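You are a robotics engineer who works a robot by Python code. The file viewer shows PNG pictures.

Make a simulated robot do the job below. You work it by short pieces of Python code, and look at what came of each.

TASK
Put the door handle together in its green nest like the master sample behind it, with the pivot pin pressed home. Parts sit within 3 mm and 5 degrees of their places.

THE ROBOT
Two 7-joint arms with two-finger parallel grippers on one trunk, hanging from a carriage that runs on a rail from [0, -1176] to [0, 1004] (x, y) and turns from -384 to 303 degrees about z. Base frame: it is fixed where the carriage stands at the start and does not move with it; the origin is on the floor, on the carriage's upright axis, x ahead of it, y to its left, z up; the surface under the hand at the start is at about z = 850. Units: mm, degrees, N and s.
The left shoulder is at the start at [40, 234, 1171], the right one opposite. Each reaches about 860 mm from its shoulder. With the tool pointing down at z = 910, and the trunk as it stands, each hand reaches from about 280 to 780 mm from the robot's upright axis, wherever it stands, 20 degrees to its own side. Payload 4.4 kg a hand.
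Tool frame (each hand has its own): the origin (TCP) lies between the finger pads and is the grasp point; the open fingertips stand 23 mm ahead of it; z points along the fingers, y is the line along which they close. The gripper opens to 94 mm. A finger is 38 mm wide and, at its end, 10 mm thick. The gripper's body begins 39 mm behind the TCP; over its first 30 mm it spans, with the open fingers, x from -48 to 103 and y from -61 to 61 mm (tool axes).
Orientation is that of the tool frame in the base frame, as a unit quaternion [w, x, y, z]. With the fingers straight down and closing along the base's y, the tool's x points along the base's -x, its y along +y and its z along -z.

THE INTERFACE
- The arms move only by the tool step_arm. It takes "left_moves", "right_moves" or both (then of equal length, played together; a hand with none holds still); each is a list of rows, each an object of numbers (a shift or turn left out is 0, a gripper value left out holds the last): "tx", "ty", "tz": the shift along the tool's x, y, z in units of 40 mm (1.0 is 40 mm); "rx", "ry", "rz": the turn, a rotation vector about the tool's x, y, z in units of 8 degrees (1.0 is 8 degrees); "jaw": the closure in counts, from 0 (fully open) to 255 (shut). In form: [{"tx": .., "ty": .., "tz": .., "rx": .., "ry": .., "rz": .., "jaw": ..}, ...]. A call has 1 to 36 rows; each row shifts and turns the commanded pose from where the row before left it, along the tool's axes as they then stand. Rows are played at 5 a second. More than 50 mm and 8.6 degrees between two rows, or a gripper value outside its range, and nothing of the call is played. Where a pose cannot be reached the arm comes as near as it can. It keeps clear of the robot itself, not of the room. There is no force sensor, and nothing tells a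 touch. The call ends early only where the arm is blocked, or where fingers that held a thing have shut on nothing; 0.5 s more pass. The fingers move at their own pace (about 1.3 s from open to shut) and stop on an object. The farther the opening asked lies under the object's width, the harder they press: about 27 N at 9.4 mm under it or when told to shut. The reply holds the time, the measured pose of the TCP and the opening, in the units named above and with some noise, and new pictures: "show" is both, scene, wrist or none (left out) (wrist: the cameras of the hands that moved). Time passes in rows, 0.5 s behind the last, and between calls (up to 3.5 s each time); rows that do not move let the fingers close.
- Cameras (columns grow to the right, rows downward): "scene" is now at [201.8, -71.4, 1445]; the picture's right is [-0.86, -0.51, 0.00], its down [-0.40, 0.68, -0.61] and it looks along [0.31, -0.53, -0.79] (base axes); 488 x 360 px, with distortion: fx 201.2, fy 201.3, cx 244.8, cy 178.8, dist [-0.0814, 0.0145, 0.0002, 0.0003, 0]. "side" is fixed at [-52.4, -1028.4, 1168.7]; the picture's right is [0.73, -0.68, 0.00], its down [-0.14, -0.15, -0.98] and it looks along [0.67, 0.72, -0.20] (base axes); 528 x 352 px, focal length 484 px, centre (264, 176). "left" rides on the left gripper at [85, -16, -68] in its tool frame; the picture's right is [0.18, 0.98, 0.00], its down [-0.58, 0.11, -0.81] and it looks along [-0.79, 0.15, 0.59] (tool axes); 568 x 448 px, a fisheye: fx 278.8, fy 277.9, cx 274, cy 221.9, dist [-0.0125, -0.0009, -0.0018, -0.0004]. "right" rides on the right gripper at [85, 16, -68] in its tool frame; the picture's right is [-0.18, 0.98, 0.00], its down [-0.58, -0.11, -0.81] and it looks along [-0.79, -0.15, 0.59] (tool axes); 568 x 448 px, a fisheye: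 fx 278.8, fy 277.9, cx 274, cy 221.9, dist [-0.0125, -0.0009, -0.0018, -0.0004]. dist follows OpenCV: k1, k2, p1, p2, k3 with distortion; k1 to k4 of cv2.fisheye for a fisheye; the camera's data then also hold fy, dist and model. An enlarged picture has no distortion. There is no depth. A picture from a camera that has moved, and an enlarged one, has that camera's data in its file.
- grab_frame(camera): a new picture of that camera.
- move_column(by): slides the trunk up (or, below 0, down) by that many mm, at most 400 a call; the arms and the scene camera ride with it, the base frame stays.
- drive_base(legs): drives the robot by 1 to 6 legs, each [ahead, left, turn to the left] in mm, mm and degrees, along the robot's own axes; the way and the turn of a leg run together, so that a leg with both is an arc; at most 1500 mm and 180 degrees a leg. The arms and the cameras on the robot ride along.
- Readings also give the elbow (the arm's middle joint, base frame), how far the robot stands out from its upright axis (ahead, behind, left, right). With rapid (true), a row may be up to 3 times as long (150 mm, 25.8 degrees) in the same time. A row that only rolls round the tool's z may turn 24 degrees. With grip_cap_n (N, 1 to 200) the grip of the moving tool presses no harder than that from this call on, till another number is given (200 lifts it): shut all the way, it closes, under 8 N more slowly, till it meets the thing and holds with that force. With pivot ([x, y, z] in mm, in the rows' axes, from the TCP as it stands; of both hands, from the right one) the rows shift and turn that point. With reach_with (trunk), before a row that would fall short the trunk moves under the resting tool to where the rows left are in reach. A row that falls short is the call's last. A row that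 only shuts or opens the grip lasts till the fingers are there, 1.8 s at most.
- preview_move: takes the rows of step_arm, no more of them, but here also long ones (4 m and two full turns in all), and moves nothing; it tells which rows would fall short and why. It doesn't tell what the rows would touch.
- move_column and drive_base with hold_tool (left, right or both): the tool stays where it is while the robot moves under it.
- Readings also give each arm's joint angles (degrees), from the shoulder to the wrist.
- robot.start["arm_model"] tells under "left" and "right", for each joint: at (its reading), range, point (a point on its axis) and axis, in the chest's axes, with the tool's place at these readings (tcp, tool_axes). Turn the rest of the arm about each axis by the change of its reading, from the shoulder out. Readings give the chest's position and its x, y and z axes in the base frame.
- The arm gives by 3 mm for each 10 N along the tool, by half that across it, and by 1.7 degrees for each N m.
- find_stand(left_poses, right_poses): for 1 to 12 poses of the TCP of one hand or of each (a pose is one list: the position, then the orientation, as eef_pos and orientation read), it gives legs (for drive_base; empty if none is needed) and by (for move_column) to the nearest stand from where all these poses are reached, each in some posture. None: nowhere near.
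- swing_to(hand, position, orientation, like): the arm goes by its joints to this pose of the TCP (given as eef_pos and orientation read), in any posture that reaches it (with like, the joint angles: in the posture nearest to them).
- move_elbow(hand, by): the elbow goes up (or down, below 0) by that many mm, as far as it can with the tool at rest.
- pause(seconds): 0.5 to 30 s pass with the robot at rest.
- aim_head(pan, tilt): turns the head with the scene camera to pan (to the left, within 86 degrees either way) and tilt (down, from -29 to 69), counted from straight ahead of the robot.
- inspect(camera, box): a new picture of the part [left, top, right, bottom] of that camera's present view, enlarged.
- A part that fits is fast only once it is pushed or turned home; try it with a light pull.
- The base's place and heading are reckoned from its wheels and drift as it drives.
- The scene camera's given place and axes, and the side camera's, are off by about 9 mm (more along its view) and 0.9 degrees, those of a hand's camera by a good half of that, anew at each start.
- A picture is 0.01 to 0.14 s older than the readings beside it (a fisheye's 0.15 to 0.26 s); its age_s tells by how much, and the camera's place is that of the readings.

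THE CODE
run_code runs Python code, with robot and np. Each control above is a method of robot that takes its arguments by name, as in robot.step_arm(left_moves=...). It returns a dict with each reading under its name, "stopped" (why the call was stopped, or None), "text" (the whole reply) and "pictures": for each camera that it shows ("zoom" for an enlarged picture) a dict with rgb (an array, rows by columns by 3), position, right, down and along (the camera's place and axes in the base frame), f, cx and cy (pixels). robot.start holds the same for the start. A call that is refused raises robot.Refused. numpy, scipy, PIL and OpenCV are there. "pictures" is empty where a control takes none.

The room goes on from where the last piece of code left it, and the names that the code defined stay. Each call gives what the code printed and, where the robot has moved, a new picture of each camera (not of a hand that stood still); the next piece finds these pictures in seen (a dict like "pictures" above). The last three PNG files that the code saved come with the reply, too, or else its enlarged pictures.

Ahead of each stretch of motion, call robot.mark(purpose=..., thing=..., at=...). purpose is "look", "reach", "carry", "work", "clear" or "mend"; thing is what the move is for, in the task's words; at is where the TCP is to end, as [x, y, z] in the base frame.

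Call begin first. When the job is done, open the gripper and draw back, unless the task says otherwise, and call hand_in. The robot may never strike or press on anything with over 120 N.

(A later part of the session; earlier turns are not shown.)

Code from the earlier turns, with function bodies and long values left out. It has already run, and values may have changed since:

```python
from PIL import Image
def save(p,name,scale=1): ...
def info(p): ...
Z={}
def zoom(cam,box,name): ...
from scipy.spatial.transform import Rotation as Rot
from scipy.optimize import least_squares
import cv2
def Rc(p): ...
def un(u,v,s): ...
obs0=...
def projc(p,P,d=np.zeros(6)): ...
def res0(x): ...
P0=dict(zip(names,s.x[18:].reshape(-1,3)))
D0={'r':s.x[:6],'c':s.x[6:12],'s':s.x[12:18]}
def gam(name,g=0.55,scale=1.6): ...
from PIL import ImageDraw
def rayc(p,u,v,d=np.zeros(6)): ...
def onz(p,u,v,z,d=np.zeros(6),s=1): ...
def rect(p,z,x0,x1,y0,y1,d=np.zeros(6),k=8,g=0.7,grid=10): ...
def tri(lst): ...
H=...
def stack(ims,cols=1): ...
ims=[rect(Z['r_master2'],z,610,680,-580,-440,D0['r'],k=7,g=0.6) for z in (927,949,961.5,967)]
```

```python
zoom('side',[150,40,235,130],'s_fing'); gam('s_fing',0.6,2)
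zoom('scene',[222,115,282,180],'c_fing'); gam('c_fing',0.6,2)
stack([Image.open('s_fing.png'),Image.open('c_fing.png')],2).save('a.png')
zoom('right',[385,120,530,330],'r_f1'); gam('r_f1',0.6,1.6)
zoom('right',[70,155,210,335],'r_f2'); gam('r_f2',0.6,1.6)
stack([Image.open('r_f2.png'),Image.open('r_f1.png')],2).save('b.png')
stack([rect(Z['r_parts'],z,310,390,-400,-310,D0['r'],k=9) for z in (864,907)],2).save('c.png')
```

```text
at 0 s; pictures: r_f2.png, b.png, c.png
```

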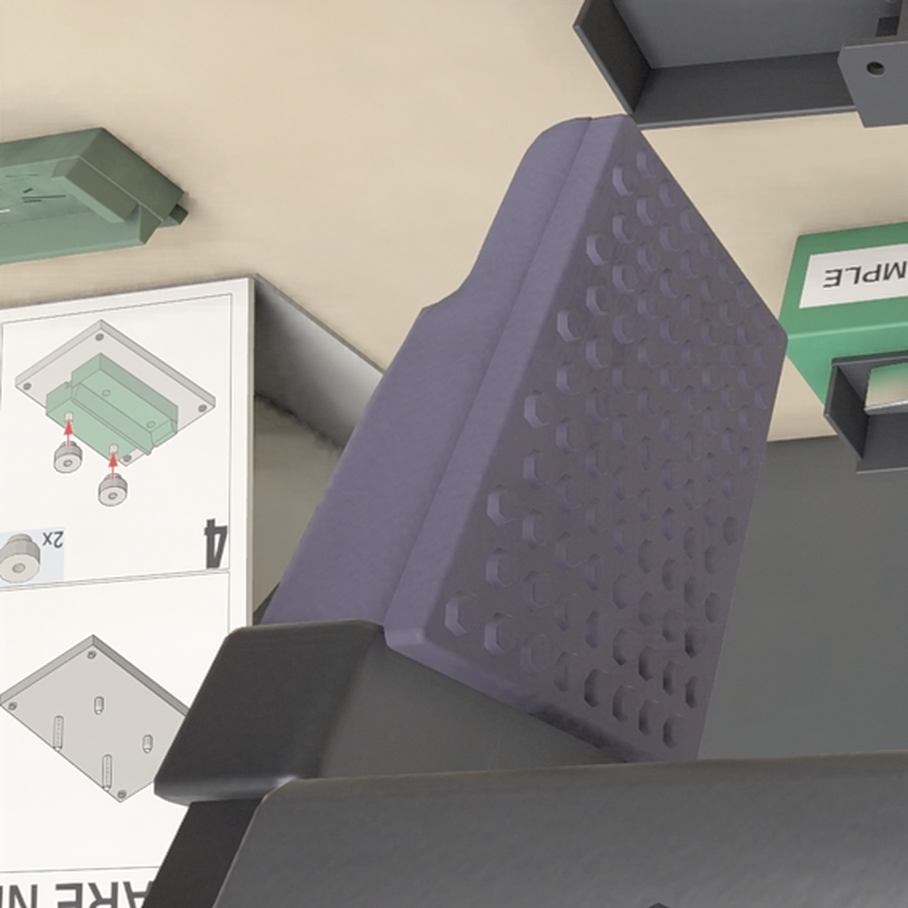

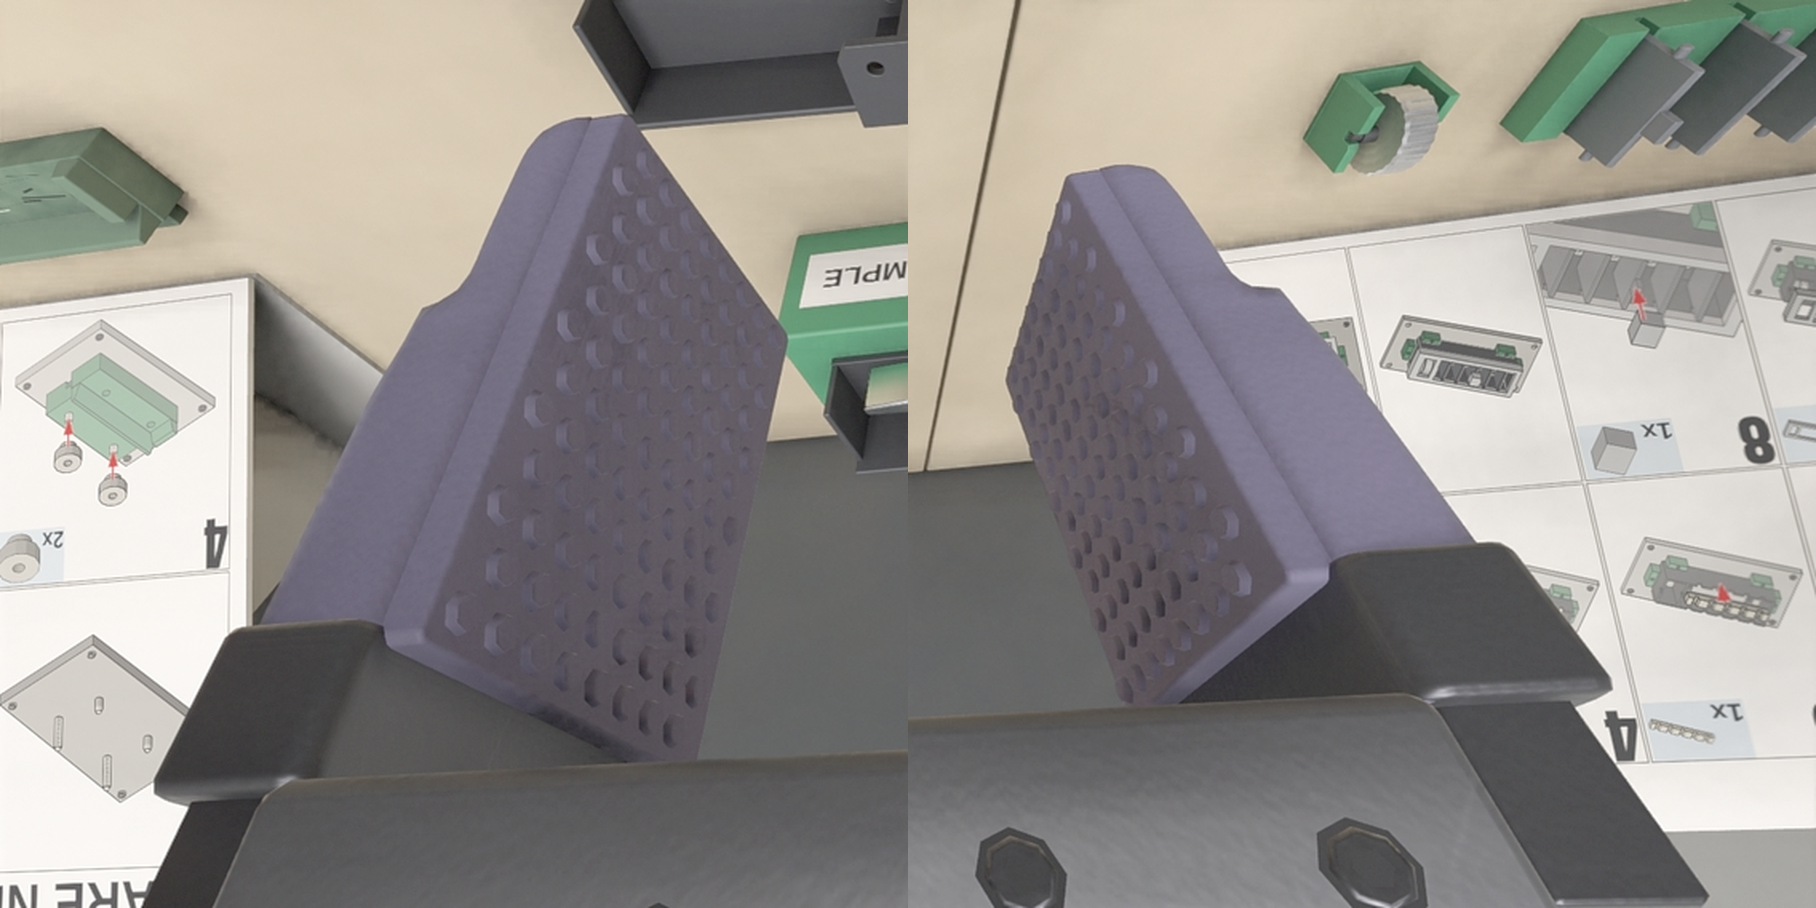

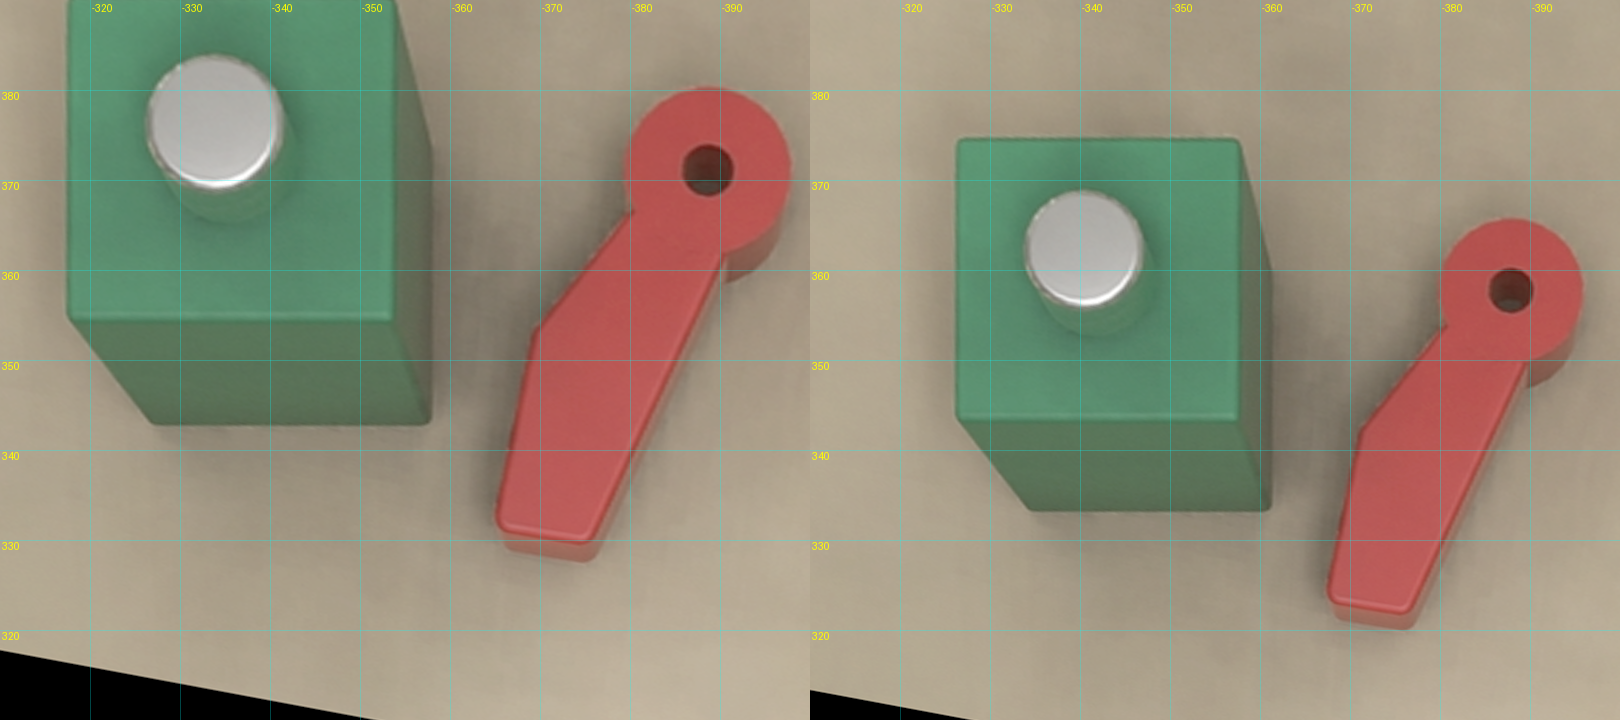

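```python
def Rq(q): return Rot.from_quat([q[1],q[2],q[3],q[0]]).as_matrix()
r=robot.grab_frame(camera='right'); print(r['text']); print([k for k in r])
st=robot.start
Rt=Rq(st['right_orientation']); pt=np.array(st['right_eef_pos'])
print('cam in tool',Rt.T@(Z['r_f1']['position']-pt)); np.set_printoptions(precision=4); print((Rt.T@Rc(Z['r_f1'])).T); np.set_printoptions(precision=2)
def toolcam(p):
    q=dict(p); q.update(position=np.array([85,16,-68.]),right=np.array([-0.1850,0.9827,0]),down=np.array([-0.5811,-0.1094,-0.8064]),along=np.array([-0.7925,-0.1492,0.5913])); return q
def onplane(p,u,v,ax,val,d=np.zeros(6),s=1):
    o,r=rayc(p,*un(u,v,s),d); return o+r*(val-o[ax])/r[ax]
f2=toolcam(Z['r_f2']); f1=toolcam(Z['r_f1'])
for n,uv in dict(tipin=(628,114),padback=(590,118),out1=(525,160),out2=(465,280),step=(423,310),out3=(265,622),padtop=(424,635),padtopback=(386,628),blk=(230,632),blk2=(155,790),blk3=(300,780)).items(): print('f2',n,onplane(f2,*uv,0,19,s=1.6))
for n,uv in dict(tipin=(1069-908,174),padback=(1100-908,168),out1=(1165-908,180),out2=(1235-908,278),step=(1280-908,290),out3=(1475-908,542),padtop=(1287-908,575),padtopback=(1330-908,562),blk=(1510-908,546),blk2=(1610-908,688)).items(): print('f1',n,onplane(f1,*uv,0,19,s=1.6))
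print(onplane(f2,628,114,1,-47,s=1.6),onplane(f2,787,335,1,-47,s=1.6),onplane(f2,424,635,1,-47,s=1.6))
print(onplane(f1,1069-908,174,1,47,s=1.6),onplane(f1,1006-908,378,1,47,s=1.6),onplane(f1,1287-908,575,1,47,s=1.6),onplane(f1,1120-908,712,1,47,s=1.6))
stack([Image.open('s_fing.png'),Image.open('c_fing.png')],2).save('a.png')
```

```text
taken
['stopped', 'text', 'taken', 'pictures']
cam in tool [ 85.67  16.34 -68.03]
[[-0.186   0.9826  0.0001]
 [-0.5812 -0.1099 -0.8063]
 [-0.7923 -0.15    0.5915]]
f2 tipin [ 19.   -47.    15.67]
f2 padback [ 19.   -51.46  15.96]
f2 out1 [ 19.   -57.24  10.83]
f2 out2 [ 19.   -57.9   -4.98]
f2 step [ 19.   -61.06  -8.11]
f2 out3 [ 19.   -61.97 -38.08]
f2 padtop [ 19.   -47.33 -40.09]
f2 padtopback [ 19.   -50.86 -39.31]
f2 blk [ 19.   -64.76 -38.67]
f2 blk2 [ 19.   -64.45 -50.11]
f2 blk3 [ 19.   -52.77 -49.94]
f1 tipin [19.   57.91 15.53]
f1 padback [19.   61.66 15.78]
f1 out1 [19.   67.69 11.66]
f1 out2 [19.   68.05 -6.01]
f1 step [19.   71.31 -8.54]
f1 out3 [ 19.    72.21 -38.56]
f1 padtop [ 19.    57.64 -40.19]
f1 padtopback [ 19.    61.25 -39.33]
f1 blk [ 19.    74.35 -39.13]
f1 blk2 [ 19.    73.88 -50.54]
[ 19.   -47.    15.68] [-20.77 -47.    15.31] [ 19.34 -47.   -40.23]
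[36.18 47.   -6.21] [ 5.94 47.   -5.78] [ 35.86  47.   -47.3 ] [  3.75  47.   -46.42]
at 0 s; pictures: none, as the robot has not moved
```

```python
zoom('left',[350,140,485,320],'l_f1'); gam('l_f1',0.6,1.6)
zoom('left',[20,100,170,310],'l_f2'); gam('l_f2',0.6,1.6)
stack([Image.open('l_f2.png'),Image.open('l_f1.png')],2).save('b.png')
gam('s_fing',0.61,2);gam('c_fing',0.61,2)
```

```text
at 0 s; pictures: b.png, s_fing.png, c_fing.png
```

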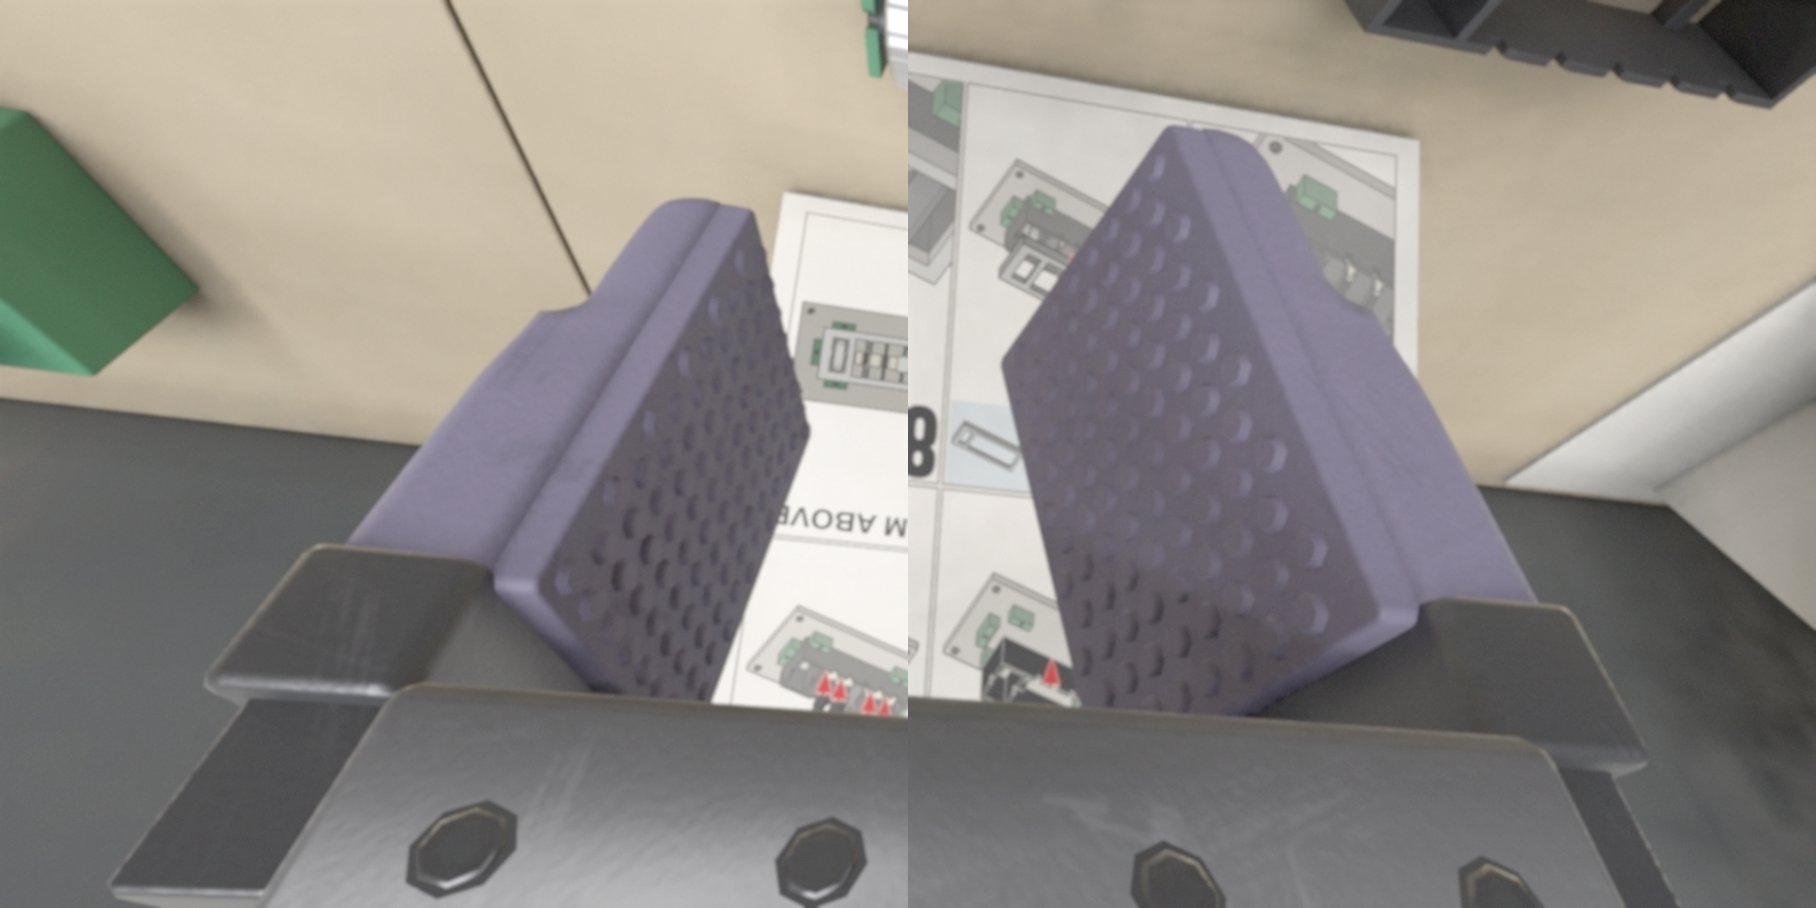

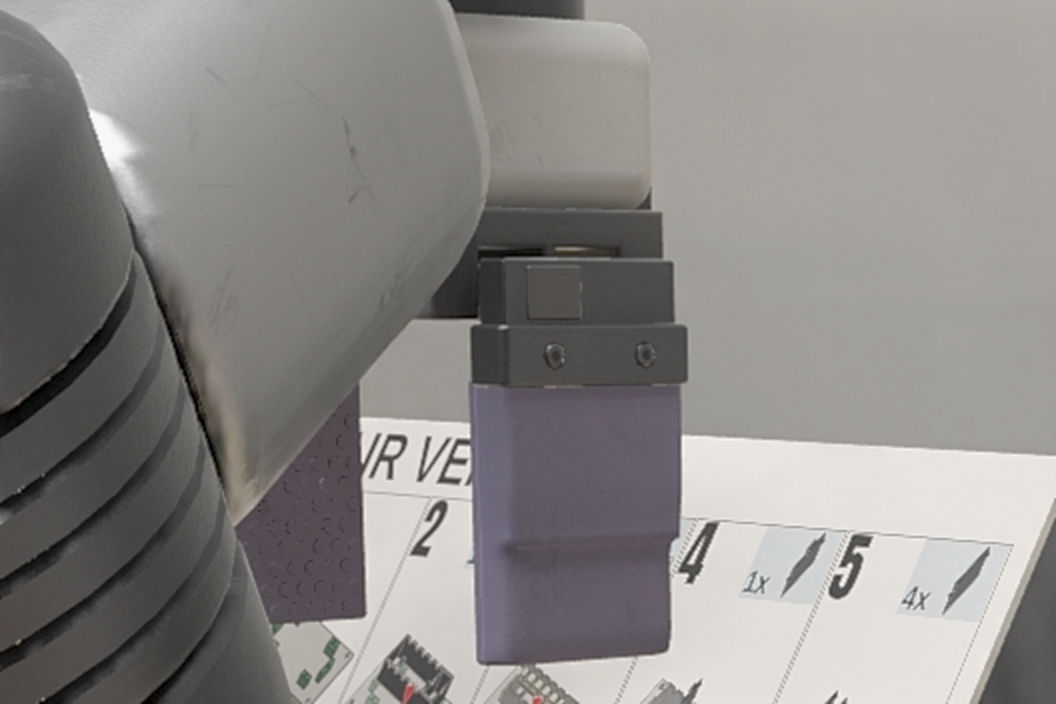

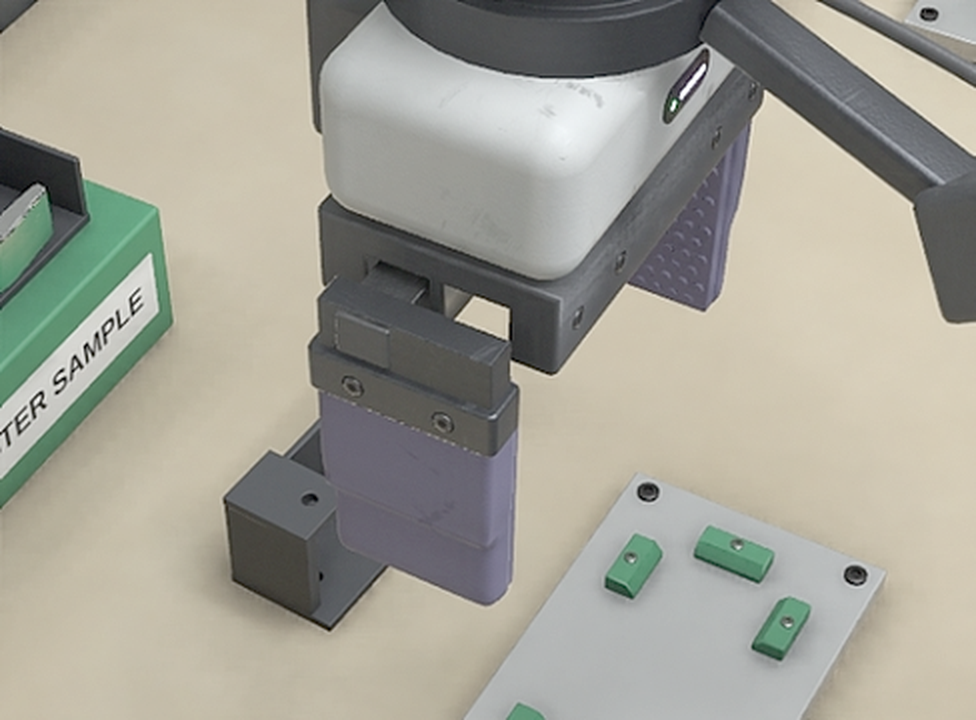

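```python
def toolcamL(p):
    q=dict(p); q.update(position=np.array([85,-16,-68.]),right=np.array([0.1850,0.9827,0]),down=np.array([-0.5811,0.1094,-0.8064]),along=np.array([-0.7925,0.1492,0.5913])); return q
fo={'R':[(toolcam(Z['r_f2']),(628,114),(1,-1,0)),(toolcam(Z['r_f2']),(787,335),(-1,-1,0)),(toolcam(Z['r_f2']),(424,635),(1,-1,1)),
(toolcam(Z['r_f1']),(161,174),(1,1,0)),(toolcam(Z['r_f1']),(98,378),(-1,1,0)),(toolcam(Z['r_f1']),(379,577),(1,1,1)),(toolcam(Z['r_f1']),(214,712),(-1,1,1))],
'L':[(toolcamL(Z['l_f2']),(752,209),(1,-1,0)),(toolcamL(Z['l_f2']),(811,432),(-1,-1,0)),(toolcamL(Z['l_f2']),(537,586),(1,-1,1)),
(toolcamL(Z['l_f1']),(1170-908,125),(1,1,0)),(toolcamL(Z['l_f1']),(1002-908,361),(-1,1,0)),(toolcamL(Z['l_f1']),(1381-908,618),(1,1,1))]}
for k,o in fo.items():
    def f(x):
        return np.concatenate([projc(p,[a*x[6],b*47,23-c*x[7]],x[:6])-un(*uv,1.6) for p,uv,(a,b,c) in o])
    s=least_squares(f,np.r_[np.zeros(6),18,50]); print(k,s.x,s.fun, 'cam',o[0][0]['position']+Rc(o[0][0])@s.x[:3])
tp=np.array([354.6,-397.6,1122])
for n,P in dict(a=[-18,-47,-23],b=[-18,47,-23],c=[18,47,-23]).items():
    print(n,projc(Z['s_fing'],tp+P)*2,projc(Z['s_fing'],tp+P,D0['s'])*2,projc(Z['c_fing'],tp+P)*2,projc(Z['c_fing'],tp+P,D0['c'])*2)
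for dd in (D0,{'s':np.zeros(6),'c':np.zeros(6)}):
    print(tri([(Z['s_fing'],(478,662),2,dd['s']),(Z['c_fing'],(706,310),2,dd['c'])]), tp+[-18,-47,-23])
```

```text
R [-5.13 -8.68 16.53 -0.51  0.18 -0.09 18.29 49.77] [-2.48 -1.07  0.42 -0.28  1.41 -0.23 -0.38  0.26 -0.62  0.86 -1.09 -0.14
  2.69  1.28] cam [ 77.9    9.44 -51.23]
L [ 2.19 -1.34 17.48 -0.34  0.65 -0.17 18.1  50.02] [ 0.92 -0.34 -0.07  0.14 -0.56  0.56  0.44  0.4   0.01 -0.1  -0.32 -0.6 ] cam [ 72.33 -11.39 -56.58]
a [468.24 680.97] [519.54 717.67] [718.59 292.03] [684.12 322.41]
b [204.14 646.5 ] [253.36 680.4 ] [525.93 552.61] [495.58 582.03]
c [358.36 635.63] [407.14 669.67] [378.81 489.43] [351.9  521.25]
(array([ 330.33, -440.6 , 1109.2 ]), [0.19, 0.19]) [ 336.6 -444.6 1099. ]
(array([ 339.09, -439.88, 1100.  ]), [3.1, 3.1]) [ 336.6 -444.6 1099. ]
at 0 s; pictures: none, as the robot has not moved
```

```python
OBS=[(k,s,o,k[0],0) for k,s,o in obs0]   # picture, scale, points, camera, pose id
OBS.append(('r_house',1.6,{n:a for n,(a,b) in H.items() if n!='pocket corner'},'r',0))
OBS.append(('s_house',2,{n:b for n,(a,b) in H.items() if n!='pocket corner'}|{'hh':(289,150),'hl':(285,396)},'s',0))
KNOWN=[('s_fing',2,(478,662),tp+[-19,-47,-23],'s'),('s_fing',2,(367,616),tp+[19,47,-23],'s'),('c_fing',2,(706,310),tp+[-19,-47,-23],'c'),('c_fing',2,(513,580),tp+[-19,47,-23],'c')]
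PT=dict(P0)
def bundle(verbose=True):
    global D,PT,PE
    cnt={}
    for k,s,o,c,i in OBS:
        for n in o: cnt.setdefault(n,set()).add((c,i))
    nm=sorted(n for n in cnt if len(cnt[n])>1); ix={n:i for i,n in enumerate(nm)}
    ids=sorted({i for k,s,o,c,i in OBS if c=='r'}); ni=len(ids)
    def f(x,lab=False):
        d={'r':x[:6],'c':x[6:12],'s':x[12:18]}; pe=x[18:18+6*ni].reshape(-1,6); P=x[18+6*ni:].reshape(-1,3); out=[];L=[]
        for k,s,o,c,i in OBS:
            nn=[n for n in o if n in ix]
            if not nn: continue
            dd=d[c]+(pe[ids.index(i)] if c=='r' else 0)
            Q=P[[ix[n] for n in nn]]
            dist=np.linalg.norm(Q-Z[k]['position'],axis=1)
            sig=np.hypot(0.6,0.15*Z[k]['f']/dist)*np.array([1 if (len(n)<=3 and n[0] not in 'pm') or n in('pin','mp') else 2.5 for n in nn])
            e=(projc(Z[k],Q,dd)-np.array([un(*o[n],s) for n in nn]))/sig[:,None]; out+=list(e.ravel()); L+=[(k,n) for n in nn for _ in 'uv']
        for k,s,uv,Q,c in KNOWN: out+=list((projc(Z[k],Q,d[c])-un(*uv,s))/2); L+=[(k,'known')]*2
        for p,uv,(a,b,c) in fo['R']: out+=list((projc(p,[a*18.3,b*47,23-c*49.8],d['r'])-un(*uv,1.6))/2); L+=[('fing',(a,b,c))]*2
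        if lab: return np.array(out),L
        out+=list(x[:3]/10)+list(x[3:6]/.5)+list(x[6:9]/9)+list(x[9:12]/.9)+list(x[12:15]/9)+list(x[15:18]/.9)+list((pe/[.35,.35,.35,.1,.1,.1]).ravel())
        return np.array(out)
    x0=np.r_[[-5,-8,16,0,0,0],np.zeros(12+6*ni),np.concatenate([PT.get(n,np.array([420,-500,860.])) for n in nm])]
    s=least_squares(f,x0,loss='soft_l1',f_scale=2)
    D={'r':s.x[:6],'c':s.x[6:12],'s':s.x[12:18]}; PE=dict(zip(ids,s.x[18:18+6*ni].reshape(-1,6))); PT.update(zip(nm,s.x[18+6*ni:].reshape(-1,3)))
    if verbose:
        print('cost',round(s.cost,1),'n',len(s.fun),D); print('cam in tool',f1['position']+Rc(f1)@D['r'][:3]); print(PE)
        e,L=f(s.x,True); print([(l,round(v,1)) for l,v in zip(L,e) if abs(v)>2])
        for n in nm: print(n,PT[n],end='; ')
bundle()
```

```text
cost 20.7 n 212 {'r': array([-4.79, -8.34, 16.49, -0.29,  0.  , -0.07]), 'c': array([ 6.38, -4.61,  2.33,  0.1 , -0.39,  0.76]), 's': array([-4.45,  0.26,  9.9 , -0.1 ,  0.14, -0.58])}
cam in tool [ 77.67   9.74 -51.52]
{0: array([-0.03, -0.  , -0.07,  0.02, -0.02,  0.01])}
[(('s_parts', 'hh'), np.float64(-2.1))]
bA [ 324.81 -593.76  864.47]; bB [ 325.31 -434.57  864.33]; bC [ 405.63 -434.82  864.88]; bD [ 405.58 -593.99  864.92]; base front +y bot [ 476.75 -489.29  854.74]; base front +y top [ 477.16 -488.76  857.38]; base front -y bot [ 468.73 -606.05  854.81]; base front -y top [ 468.92 -605.83  857.82]; block corner [ 501.84 -513.    858.71]; ear back +y [ 519.01 -491.96  897.76]; ear back -y [ 517.07 -518.71  897.93]; ear ch [ 488.41 -516.97  897.12]; ear front +y [ 484.67 -489.33  897.3 ]; ear front -y [ 482.82 -512.31  897.42]; endwall front top [ 469.12 -604.51  883.32]; hh [ 492.63 -505.5   898.  ]; hl [ 492.6  -505.69  858.38]; lev [ 461.87 -418.32  876.11];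 m0 [ 611.02 -435.98  857.59]; m1 [ 612.22 -436.31  913.01]; m2 [ 611.07 -592.38  914.22]; m3 [ 686.46 -435.98  915.55]; mp [ 645.78 -471.32  966.94]; pA [ 316.83 -601.82  862.63]; pB [ 317.16 -426.04  862.47]; pC [ 414.57 -426.79  862.28]; pD [ 414.21 -602.26  862.46]; pin [ 365.78 -347.    907.  ]; red [ 374.45 -392.97  866.6 ]; wall front in [ 484.37 -495.35  858.57]; wall front out [ 484.76 -489.82  858.21];
at 0 s; pictures: none, as the robot has not moved
```

```python
def Rpsi(psi):
    c,s=np.cos(np.radians(psi)),np.sin(np.radians(psi))
    x=np.array([c,s,0]); z=np.array([0,0,-1.]); return np.array([x,np.cross(z,x),z]).T
def rz(a,v):
    c,s=np.cos(np.radians(a)),np.sin(np.radians(a)); return np.array([c*v[0]-s*v[1],s*v[0]+c*v[1]]+list(v[2:]))
am=robot.start['arm_model']['right']
CMD={'p':np.array([354.8,-397.8,1122.]),'psi':180.0,'R':Rpsi(180.0)}
def jawc(g): return int(round(np.clip(255*(1-g/94.),0,255)))
def plan(wps,vmax=36,wmax=8.3,acc=12,blend=25):
    # wps: [x,y,z,psi]; rounded corners, eased ends
    W=np.array([np.r_[CMD['p'],CMD['psi']]]+[list(w) for w in wps],float)
    def ln(d): return np.maximum(np.linalg.norm(d[...,:3],axis=-1),np.abs(d[...,3])*vmax/wmax)
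    pts=[W[0]]
    for i in range(1,len(W)-1):
        a,b,c=W[i-1],W[i],W[i+1]; bl=blend[i-1] if np.ndim(blend) else blend
        p0=b+(a-b)*min(.45,bl/ln(a-b)); p1=b+(c-b)*min(.45,bl/ln(c-b))
        for t in np.linspace(0,1,15): pts.append((1-t)**2*p0+2*t*(1-t)*b+t*t*p1)
    pts.append(W[-1]); pts=np.array(pts); S=np.r_[0,np.cumsum(ln(np.diff(pts,axis=0)))]; L=S[-1]
    n=1
    while True:
        v=np.minimum(vmax,acc*np.minimum(np.arange(n)+.6,n-np.arange(n)-.4))
        if v.sum()>=L: break
        n+=1
    ss=np.cumsum(v)*L/v.sum()
    return np.array([[np.interp(s_,S,pts[:,j]) for j in range(4)] for s_ in ss])
def torows(poses,gap=None,gap_at=0):
    p,R=CMD['p'],CMD['R']; rows=[]
    for i,w in enumerate(poses):
        R2=Rpsi(w[3]); t=R.T@(w[:3]-p)/40; rv=np.degrees(Rot.from_matrix(R.T@R2).as_rotvec())/8
        row=dict(zip(('tx','ty','tz','rx','ry','rz'),map(float,np.r_[t,rv])))
        if gap is not None and i>=gap_at: row['jaw']=jawc(gap)
        rows.append(row); p,R=np.array(w[:3]),R2
    return rows
LOG=[]
def report(r):
    global LAST
    LAST=r; R=Rq(r['right_orientation']); p=np.array(r['right_eef_pos'])
    print('t',r['time_s'],'stopped',r['stopped'],'pos',p,'err',p-CMD['p'],'rot err',np.degrees(Rot.from_matrix(R@CMD['R'].T).as_rotvec()),'gap',r['right_finger_gap'],'j',r['right_joint angles'],'elbow',r['right_elbow'],'chest',r.get('chest position'))
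    LOG.append((CMD['p'].copy(),CMD['psi'],p,R))
def play(poses,gap=None,gap_at=0,**kw):
    poses=np.array(poses,float)
    for i in range(0,len(poses),36):
        ch=poses[i:i+36]; rows=torows(ch,gap,gap_at-i)
        r=robot.step_arm(right_moves=rows,**kw)
        CMD.update(p=ch[-1,:3].copy(),psi=ch[-1,3],R=Rpsi(ch[-1,3])); report(r)
        if r['stopped']: print(r['text']); break
    return r
def go(wps,gap=None,gap_at=0,vmax=36,acc=12,blend=25,**kw): return play(plan(wps,vmax=vmax,acc=acc,blend=blend),gap,gap_at,**kw)
def prev(wps):
    out=[];a=np.r_[CMD['p'],CMD['psi']]
    for w in wps:
        w=np.array(w,float); n=int(abs(w[3]-a[3])//100)+1
        out+=[a+(w-a)*(i+1)/n for i in range(n)]; a=w
    print(robot.preview_move(right_moves=torows(np.array(out)))['text'])
ZT=854.5
hy=-4.05; g=np.r_[492.6,-505.6,0]+rz(hy,[24.5,-40,0]); print(g)
prev([[g[0],g[1],990,266],[g[0],g[1],ZT+36,266],[g[0],g[1],ZT+75,266],[385,-511,ZT+75,270],[385,-511,ZT+44,270],[385,-511,ZT+100,270],[452,-378,ZT+80,297],[452,-378,ZT+26,297],[452,-378,ZT+100,297],[330,-512,ZT+100,88],[330,-512,ZT+42,88],[350,-512,ZT+38,88]])
```

```text
[ 514.21 -547.23    0.  ]
every row is in reach
at 0 s; pictures: scene, side
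```

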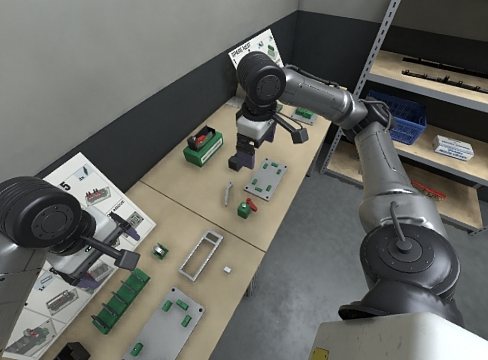

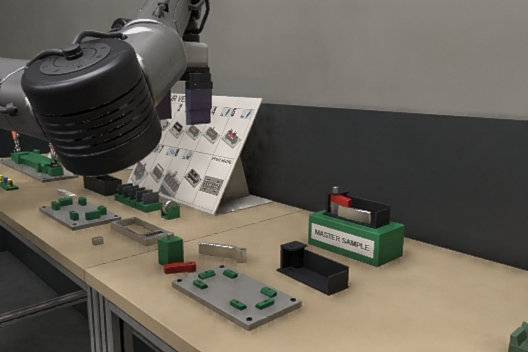

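```python
robot.mark(purpose='reach',thing='door handle housing',at=[514.2,-547.2,ZT+37])
r=go([[510,-543,1005,262],[514.2,-547.2,960,266]],gap=26,blend=30)
```

```text
t 3.2 stopped None pos [ 513.5 -547.1  958.2] err [-0.7  0.1 -1.8] rot err [0.09 0.24 0.11] gap 25.7 j [54.5, 66.8, -47.1, 82.1, 75.6, -97.6, -76.9] elbow [191.7, -567.3, 1085.9] chest [0.2, 0.6, 1167.2]
at 3 s; pictures: scene, right, side
```

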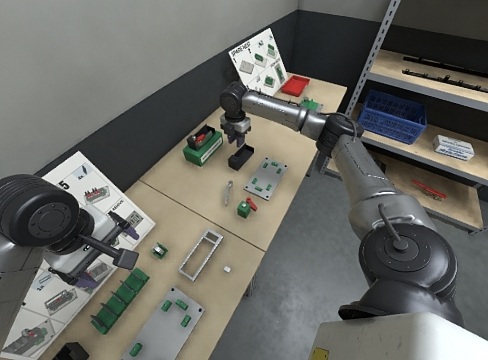

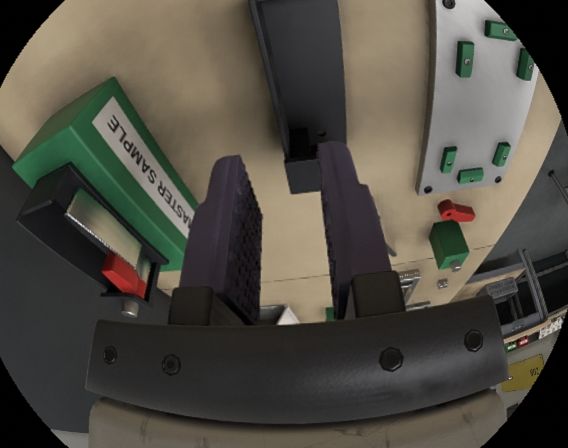

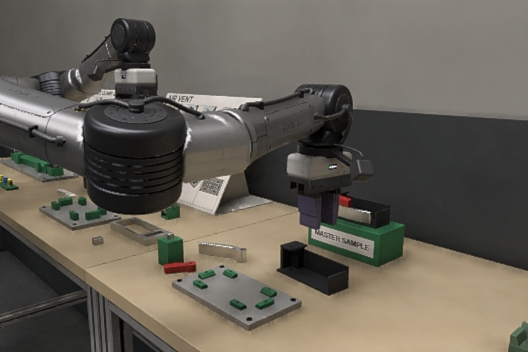

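```python
def fishpx(p,P,d):
    R=Rc(p)@Rot.from_rotvec(np.radians(d[3:])).as_matrix(); q=(np.asarray(P,float)-(p['position']+Rc(p)@d[:3]))@R
    if p.get('model')=='fisheye':
        rr=np.hypot(q[...,0],q[...,1]); th=np.arctan2(rr,q[...,2]); k=p['dist']; td=th*(1+k[0]*th**2+k[1]*th**4+k[2]*th**6+k[3]*th**8)
        return np.stack([p['f']*td*q[...,0]/rr+p['cx'],p['fy']*td*q[...,1]/rr+p['cy']],-1)
    x,y=q[...,0]/q[...,2],q[...,1]/q[...,2]; m=1
    if 'dist' in p: r2=x*x+y*y; m=1+p['dist'][0]*r2+p['dist'][1]*r2*r2
    return np.stack([p['f']*x*m+p['cx'],p['f']*y*m+p['cy']],-1)
CAMN={'r':'right','c':'scene','s':'side'}
def zoomat(c,P,size,name,full=None):
    p=full or robot.grab_frame(camera=CAMN[c])['pictures'][CAMN[c]]; h,w=p['rgb'].shape[:2]
    u,v=fishpx(p,P,D[c]); u0=int(np.clip(u-size/2,0,w-size)); v0=int(np.clip(v-size/2,0,h-size))
    Z[name]=robot.inspect(camera=CAMN[c],box=[u0,v0,u0+size,v0+size])['pictures']['zoom']; return Z[name]
from scipy.ndimage import map_coordinates, gaussian_filter
def circ(p,P,r0,d,sign=1,search=3,arc=(0,360),dr=0.5):
    # best circle (dark inside for sign=1) in the level plane through P
    g=gaussian_filter((p['rgb'].astype(float)/255).mean(2)**0.5,0.8); a=np.radians(np.linspace(*arc,60,endpoint=False)); U=np.stack([np.cos(a),np.sin(a),0*a],1)
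    def samp(Q): uv=projc(p,Q,d); return map_coordinates(g,[uv[...,1],uv[...,0]],order=1,mode='nearest')
    best=np.r_[P[:2],r0]
    for rng,stp,rr in((search,.25,np.arange(-dr,dr+.01,.25)),(.3,.04,np.arange(-.2,.21,.04))):
        o=np.arange(-rng,rng+1e-6,stp); X,Y,R=np.meshgrid(best[0]+o,best[1]+o,best[2]+rr,indexing='ij')
        C=np.stack([X,Y,0*X+P[2]],-1)[...,None,:]
        df=sign*(samp(C+U*(R[...,None,None]+.2))-samp(C+U*(R[...,None,None]-.2))); sc=(np.sign(df)*np.sqrt(np.abs(df))).mean(-1)
        i=np.unravel_index(sc.argmax(),sc.shape); best=np.array([X[i],Y[i],R[i]])
    return np.r_[best[:2],P[2]],best[2],sc.max()
def patch(p,P,d,half=12,k=14,rad=None,g=0.55):
    im=rect(p,P[2],P[0]-half,P[0]+half,P[1]-half,P[1]+half,d,k=k,g=g,grid=5); dr=ImageDraw.Draw(im); c=half*k
    for r_ in np.atleast_1d(rad if rad is not None else []):
        for a in np.radians(np.arange(0,360,10)): dr.ellipse([c+r_*k*np.cos(a)-1,c+r_*k*np.sin(a)-1,c+r_*k*np.cos(a),c+r_*k*np.sin(a)],fill=(255,0,255))
    return im
RAD=dict(bA=(4.2,1),bB=(4.2,1),bC=(4.2,1),bD=(4.2,1),hl=(2.8,1),hh=(2.8,1),red=(2.8,1),lev=(2.8,1),pin=(6.3,-1))
def survey(i,names,size=60):
    full=robot.grab_frame(camera='right')['pictures']['right']; ims=[]; out={}
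    for n in names:
        k='r%d_%s'%(i,n); p=zoomat('r',PT[n],size,k,full); C,r_,sc=circ(p,PT[n],RAD[n][0],D['r'],RAD[n][1]); print(n,C,C-PT[n],round(r_,2),round(sc,2),p['position'])
        ims.append(patch(p,C,D['r'],rad=r_)); out[n]=(k,1,{n:tuple(projc(p,C,D['r']))},'r',i)
    stack(ims,min(4,len(ims))).save('a.png'); return out
o1=survey(1,['bB','bC','bD','hl','red','pin'])
zoom('right',[215,0,385,200],'r1_house')
stack([rect(Z['r1_house'],z,455,535,-620,-475,D['r'],k=8,g=.5) for z in (ZT+3.3,ZT+33.5,898)]).save('b.png')
gam('r1_house',.5)
Image.open('a.png').save('a1.png')
```

```text
bB [ 327.87 -437.47  864.33] [ 2.56 -2.9   0.  ] 3.5 0.27 [ 491.3 -630.4 1027.1]
bC [ 407.82 -438.12  864.88] [ 2.19 -3.3   0.  ] 3.82 0.3 [ 491.3 -630.4 1027.1]
bD [ 408.88 -593.88  864.92] [3.3  0.11 0.  ] 3.5 0.14 [ 491.3 -630.4 1027.1]
hl [ 493.21 -508.55  858.38] [ 0.61 -2.86  0.  ] 2.51 0.21 [ 491.3 -630.4 1027.1]
red [ 376.75 -396.27  866.6 ] [ 2.3 -3.3  0. ] 2.1 0.07 [ 491.3 -630.4 1027.1]
pin [ 366.25 -349.27  907.  ] [ 0.47 -2.27  0.  ] 7.0 0.06 [ 491.3 -630.4 1027.1]
at 3 s; pictures: b.png, r1_house.png, a1.png
```

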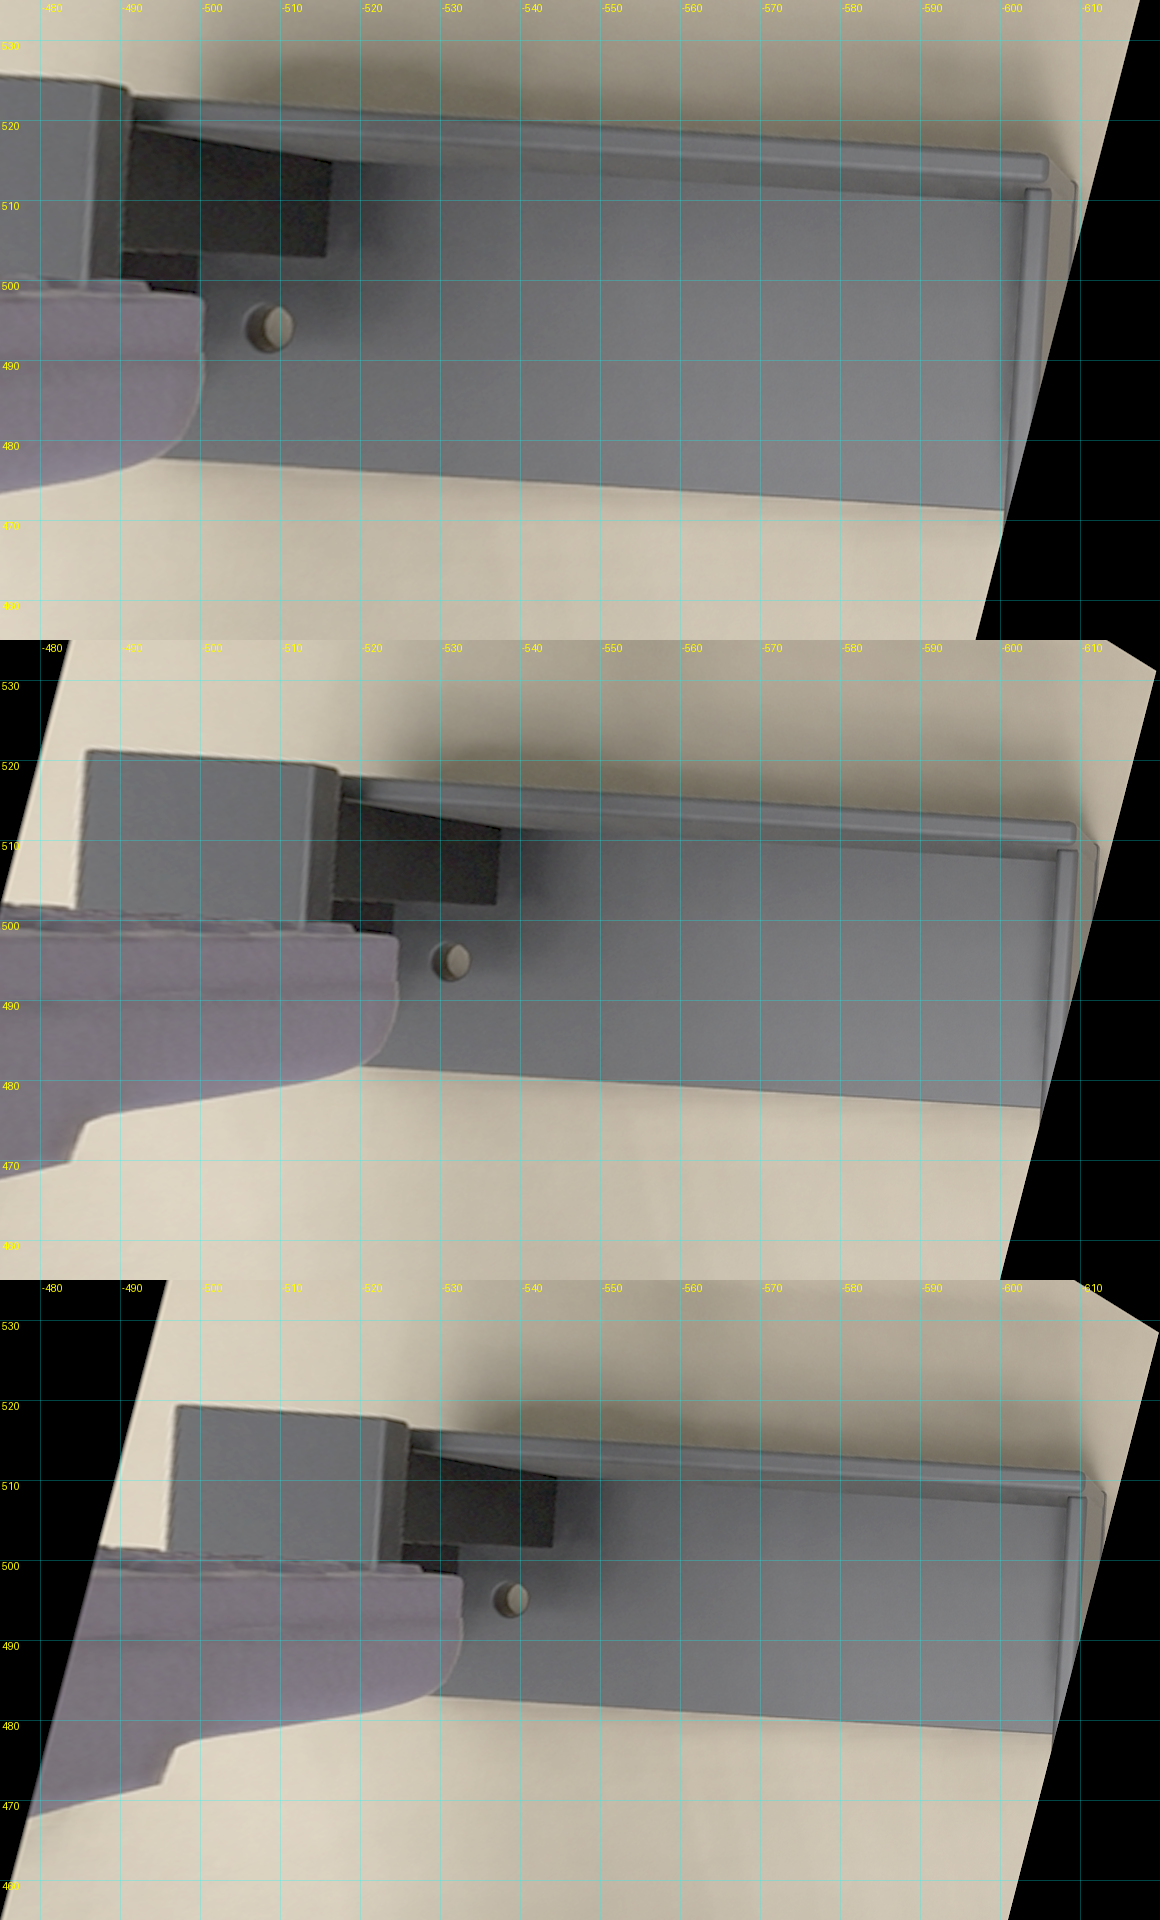

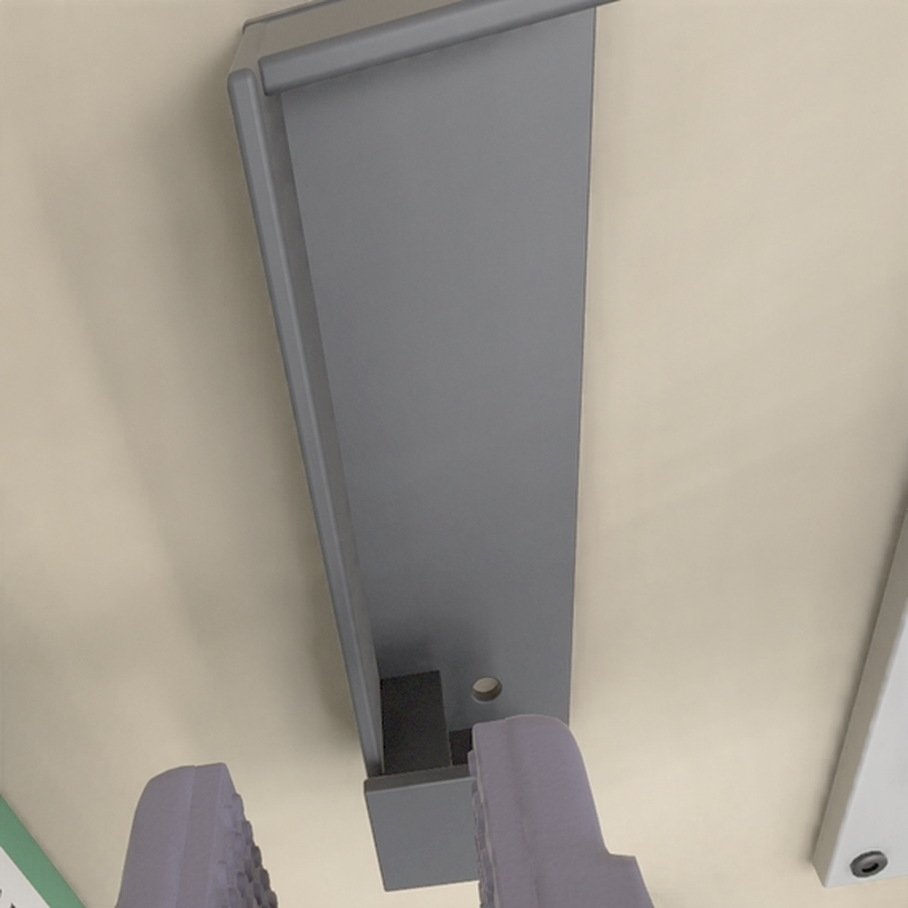

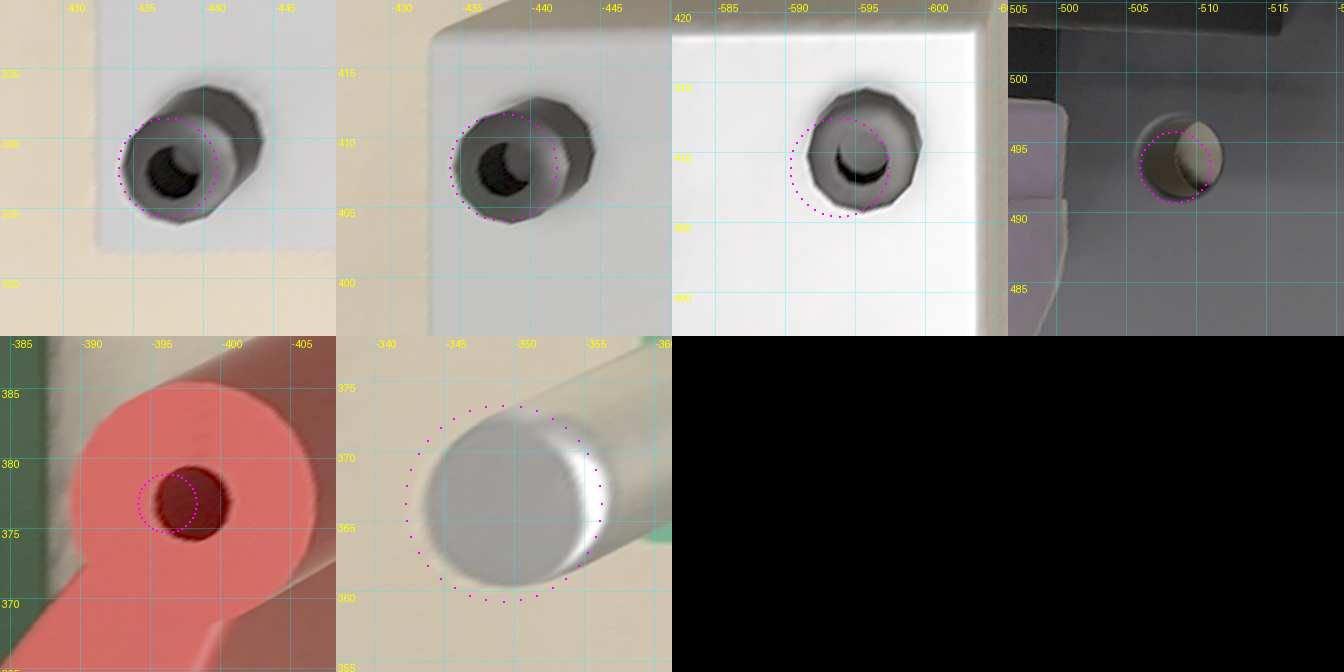

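```python
def addobs(k,i,d,c='r'): OBS.append((k,1,{n:tuple(projc(Z[k],np.array(P,float),D[c])) for n,P in d.items()},c,i))
for n,xy in dict(bB=(327.66,-438.26),bC=(407.75,-438.55),bD=(409.67,-595.52),hl=(494.07,-508.76),red=(376.8,-397.98),pin=(366.4,-349.9)).items(): addobs('r1_'+n,1,{n:[*xy,PT[n][2]]})
addobs('r1_house',1,{'ear back +y':(519.3,-497.1,898),'ear back -y':(517.7,-523.4,898),'block corner':(503,-515.7,857.8)})
bundle()
zoomat('s',[513,-547,925],80,'s1_f'); gam('s1_f',.6,2.5)
zoomat('c',[505,-540,905],60,'c1_f'); gam('c1_f',.6,2.5); print(info(Z['c1_f']))
```

```text
cost 31.1 n 236 {'r': array([-4.88, -7.88, 16.45,  0.01,  0.04, -0.02]), 'c': array([ 6.98, -7.65, -3.33, -0.35, -0.48,  0.5 ]), 's': array([-1.02, -0.69,  1.6 , -0.33, -0.02, -0.2 ])}
cam in tool [ 77.45   9.62 -51.92]
{0: array([ 0.01, -0.1 , -0.16,  0.05,  0.14, -0.04]), 1: array([ 0.01,  0.13, -0.04,  0.01, -0.14,  0.1 ])}
[(('s_parts', 'hh'), np.float64(-2.2))]
bA [ 324.3  -594.89  860.58]; bB [ 324.28 -434.11  861.1 ]; bC [ 405.72 -434.02  860.89]; bD [ 406.31 -594.76  860.24]; base front +y bot [ 477.79 -489.02  849.86]; base front +y top [ 478.22 -488.5   852.54]; base front -y bot [ 470.   -607.21  849.65]; base front -y top [ 470.21 -606.99  852.69]; block corner [ 503.29 -513.09  853.56]; ear back +y [ 520.7  -491.89  893.1 ]; ear back -y [ 518.9  -519.05  893.09]; ear ch [ 489.92 -517.15  892.65]; ear front +y [ 486.05 -489.19  892.94]; ear front -y [ 484.24 -512.45  893.02]; endwall front top [ 470.55 -605.74  878.56]; hh [ 494.2  -505.53  893.53]; hl [ 494.02 -505.56  853.35]; lev [ 462.64 -417.32  871.85]; m0 [ 614.08 -434.79  851.67]; m1 [ 615.45 -435.3   907.97]; m2 [ 614.81 -593.21  908.69]; m3 [ 690.79 -434.76  910.06]; mp [ 649.85 -470.87  962.3 ]; pA [ 316.23 -603.05  858.75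]; pB [ 316.08 -425.42  859.22]; pC [ 414.66 -425.95  858.22]; pD [ 414.83 -603.41  857.8 ]; pin [ 365.07 -345.61  904.8 ]; red [ 374.05 -392.    862.47]; wall front in [ 485.56 -495.16  853.67]; wall front out [ 485.93 -489.56  853.31]; {'position': array([ 201.8,  -71.3, 1440.9]), 'right': array([-0.86, -0.51, -0.  ]), 'down': array([-0.4 ,  0.68, -0.61]), 'along': array([ 0.31, -0.53, -0.79]), 'f': 1194.2, 'cx': 290.6, 'cy': 352.4, 'age_s': 0.126}
at 3 s; pictures: s1_f.png, c1_f.png
```

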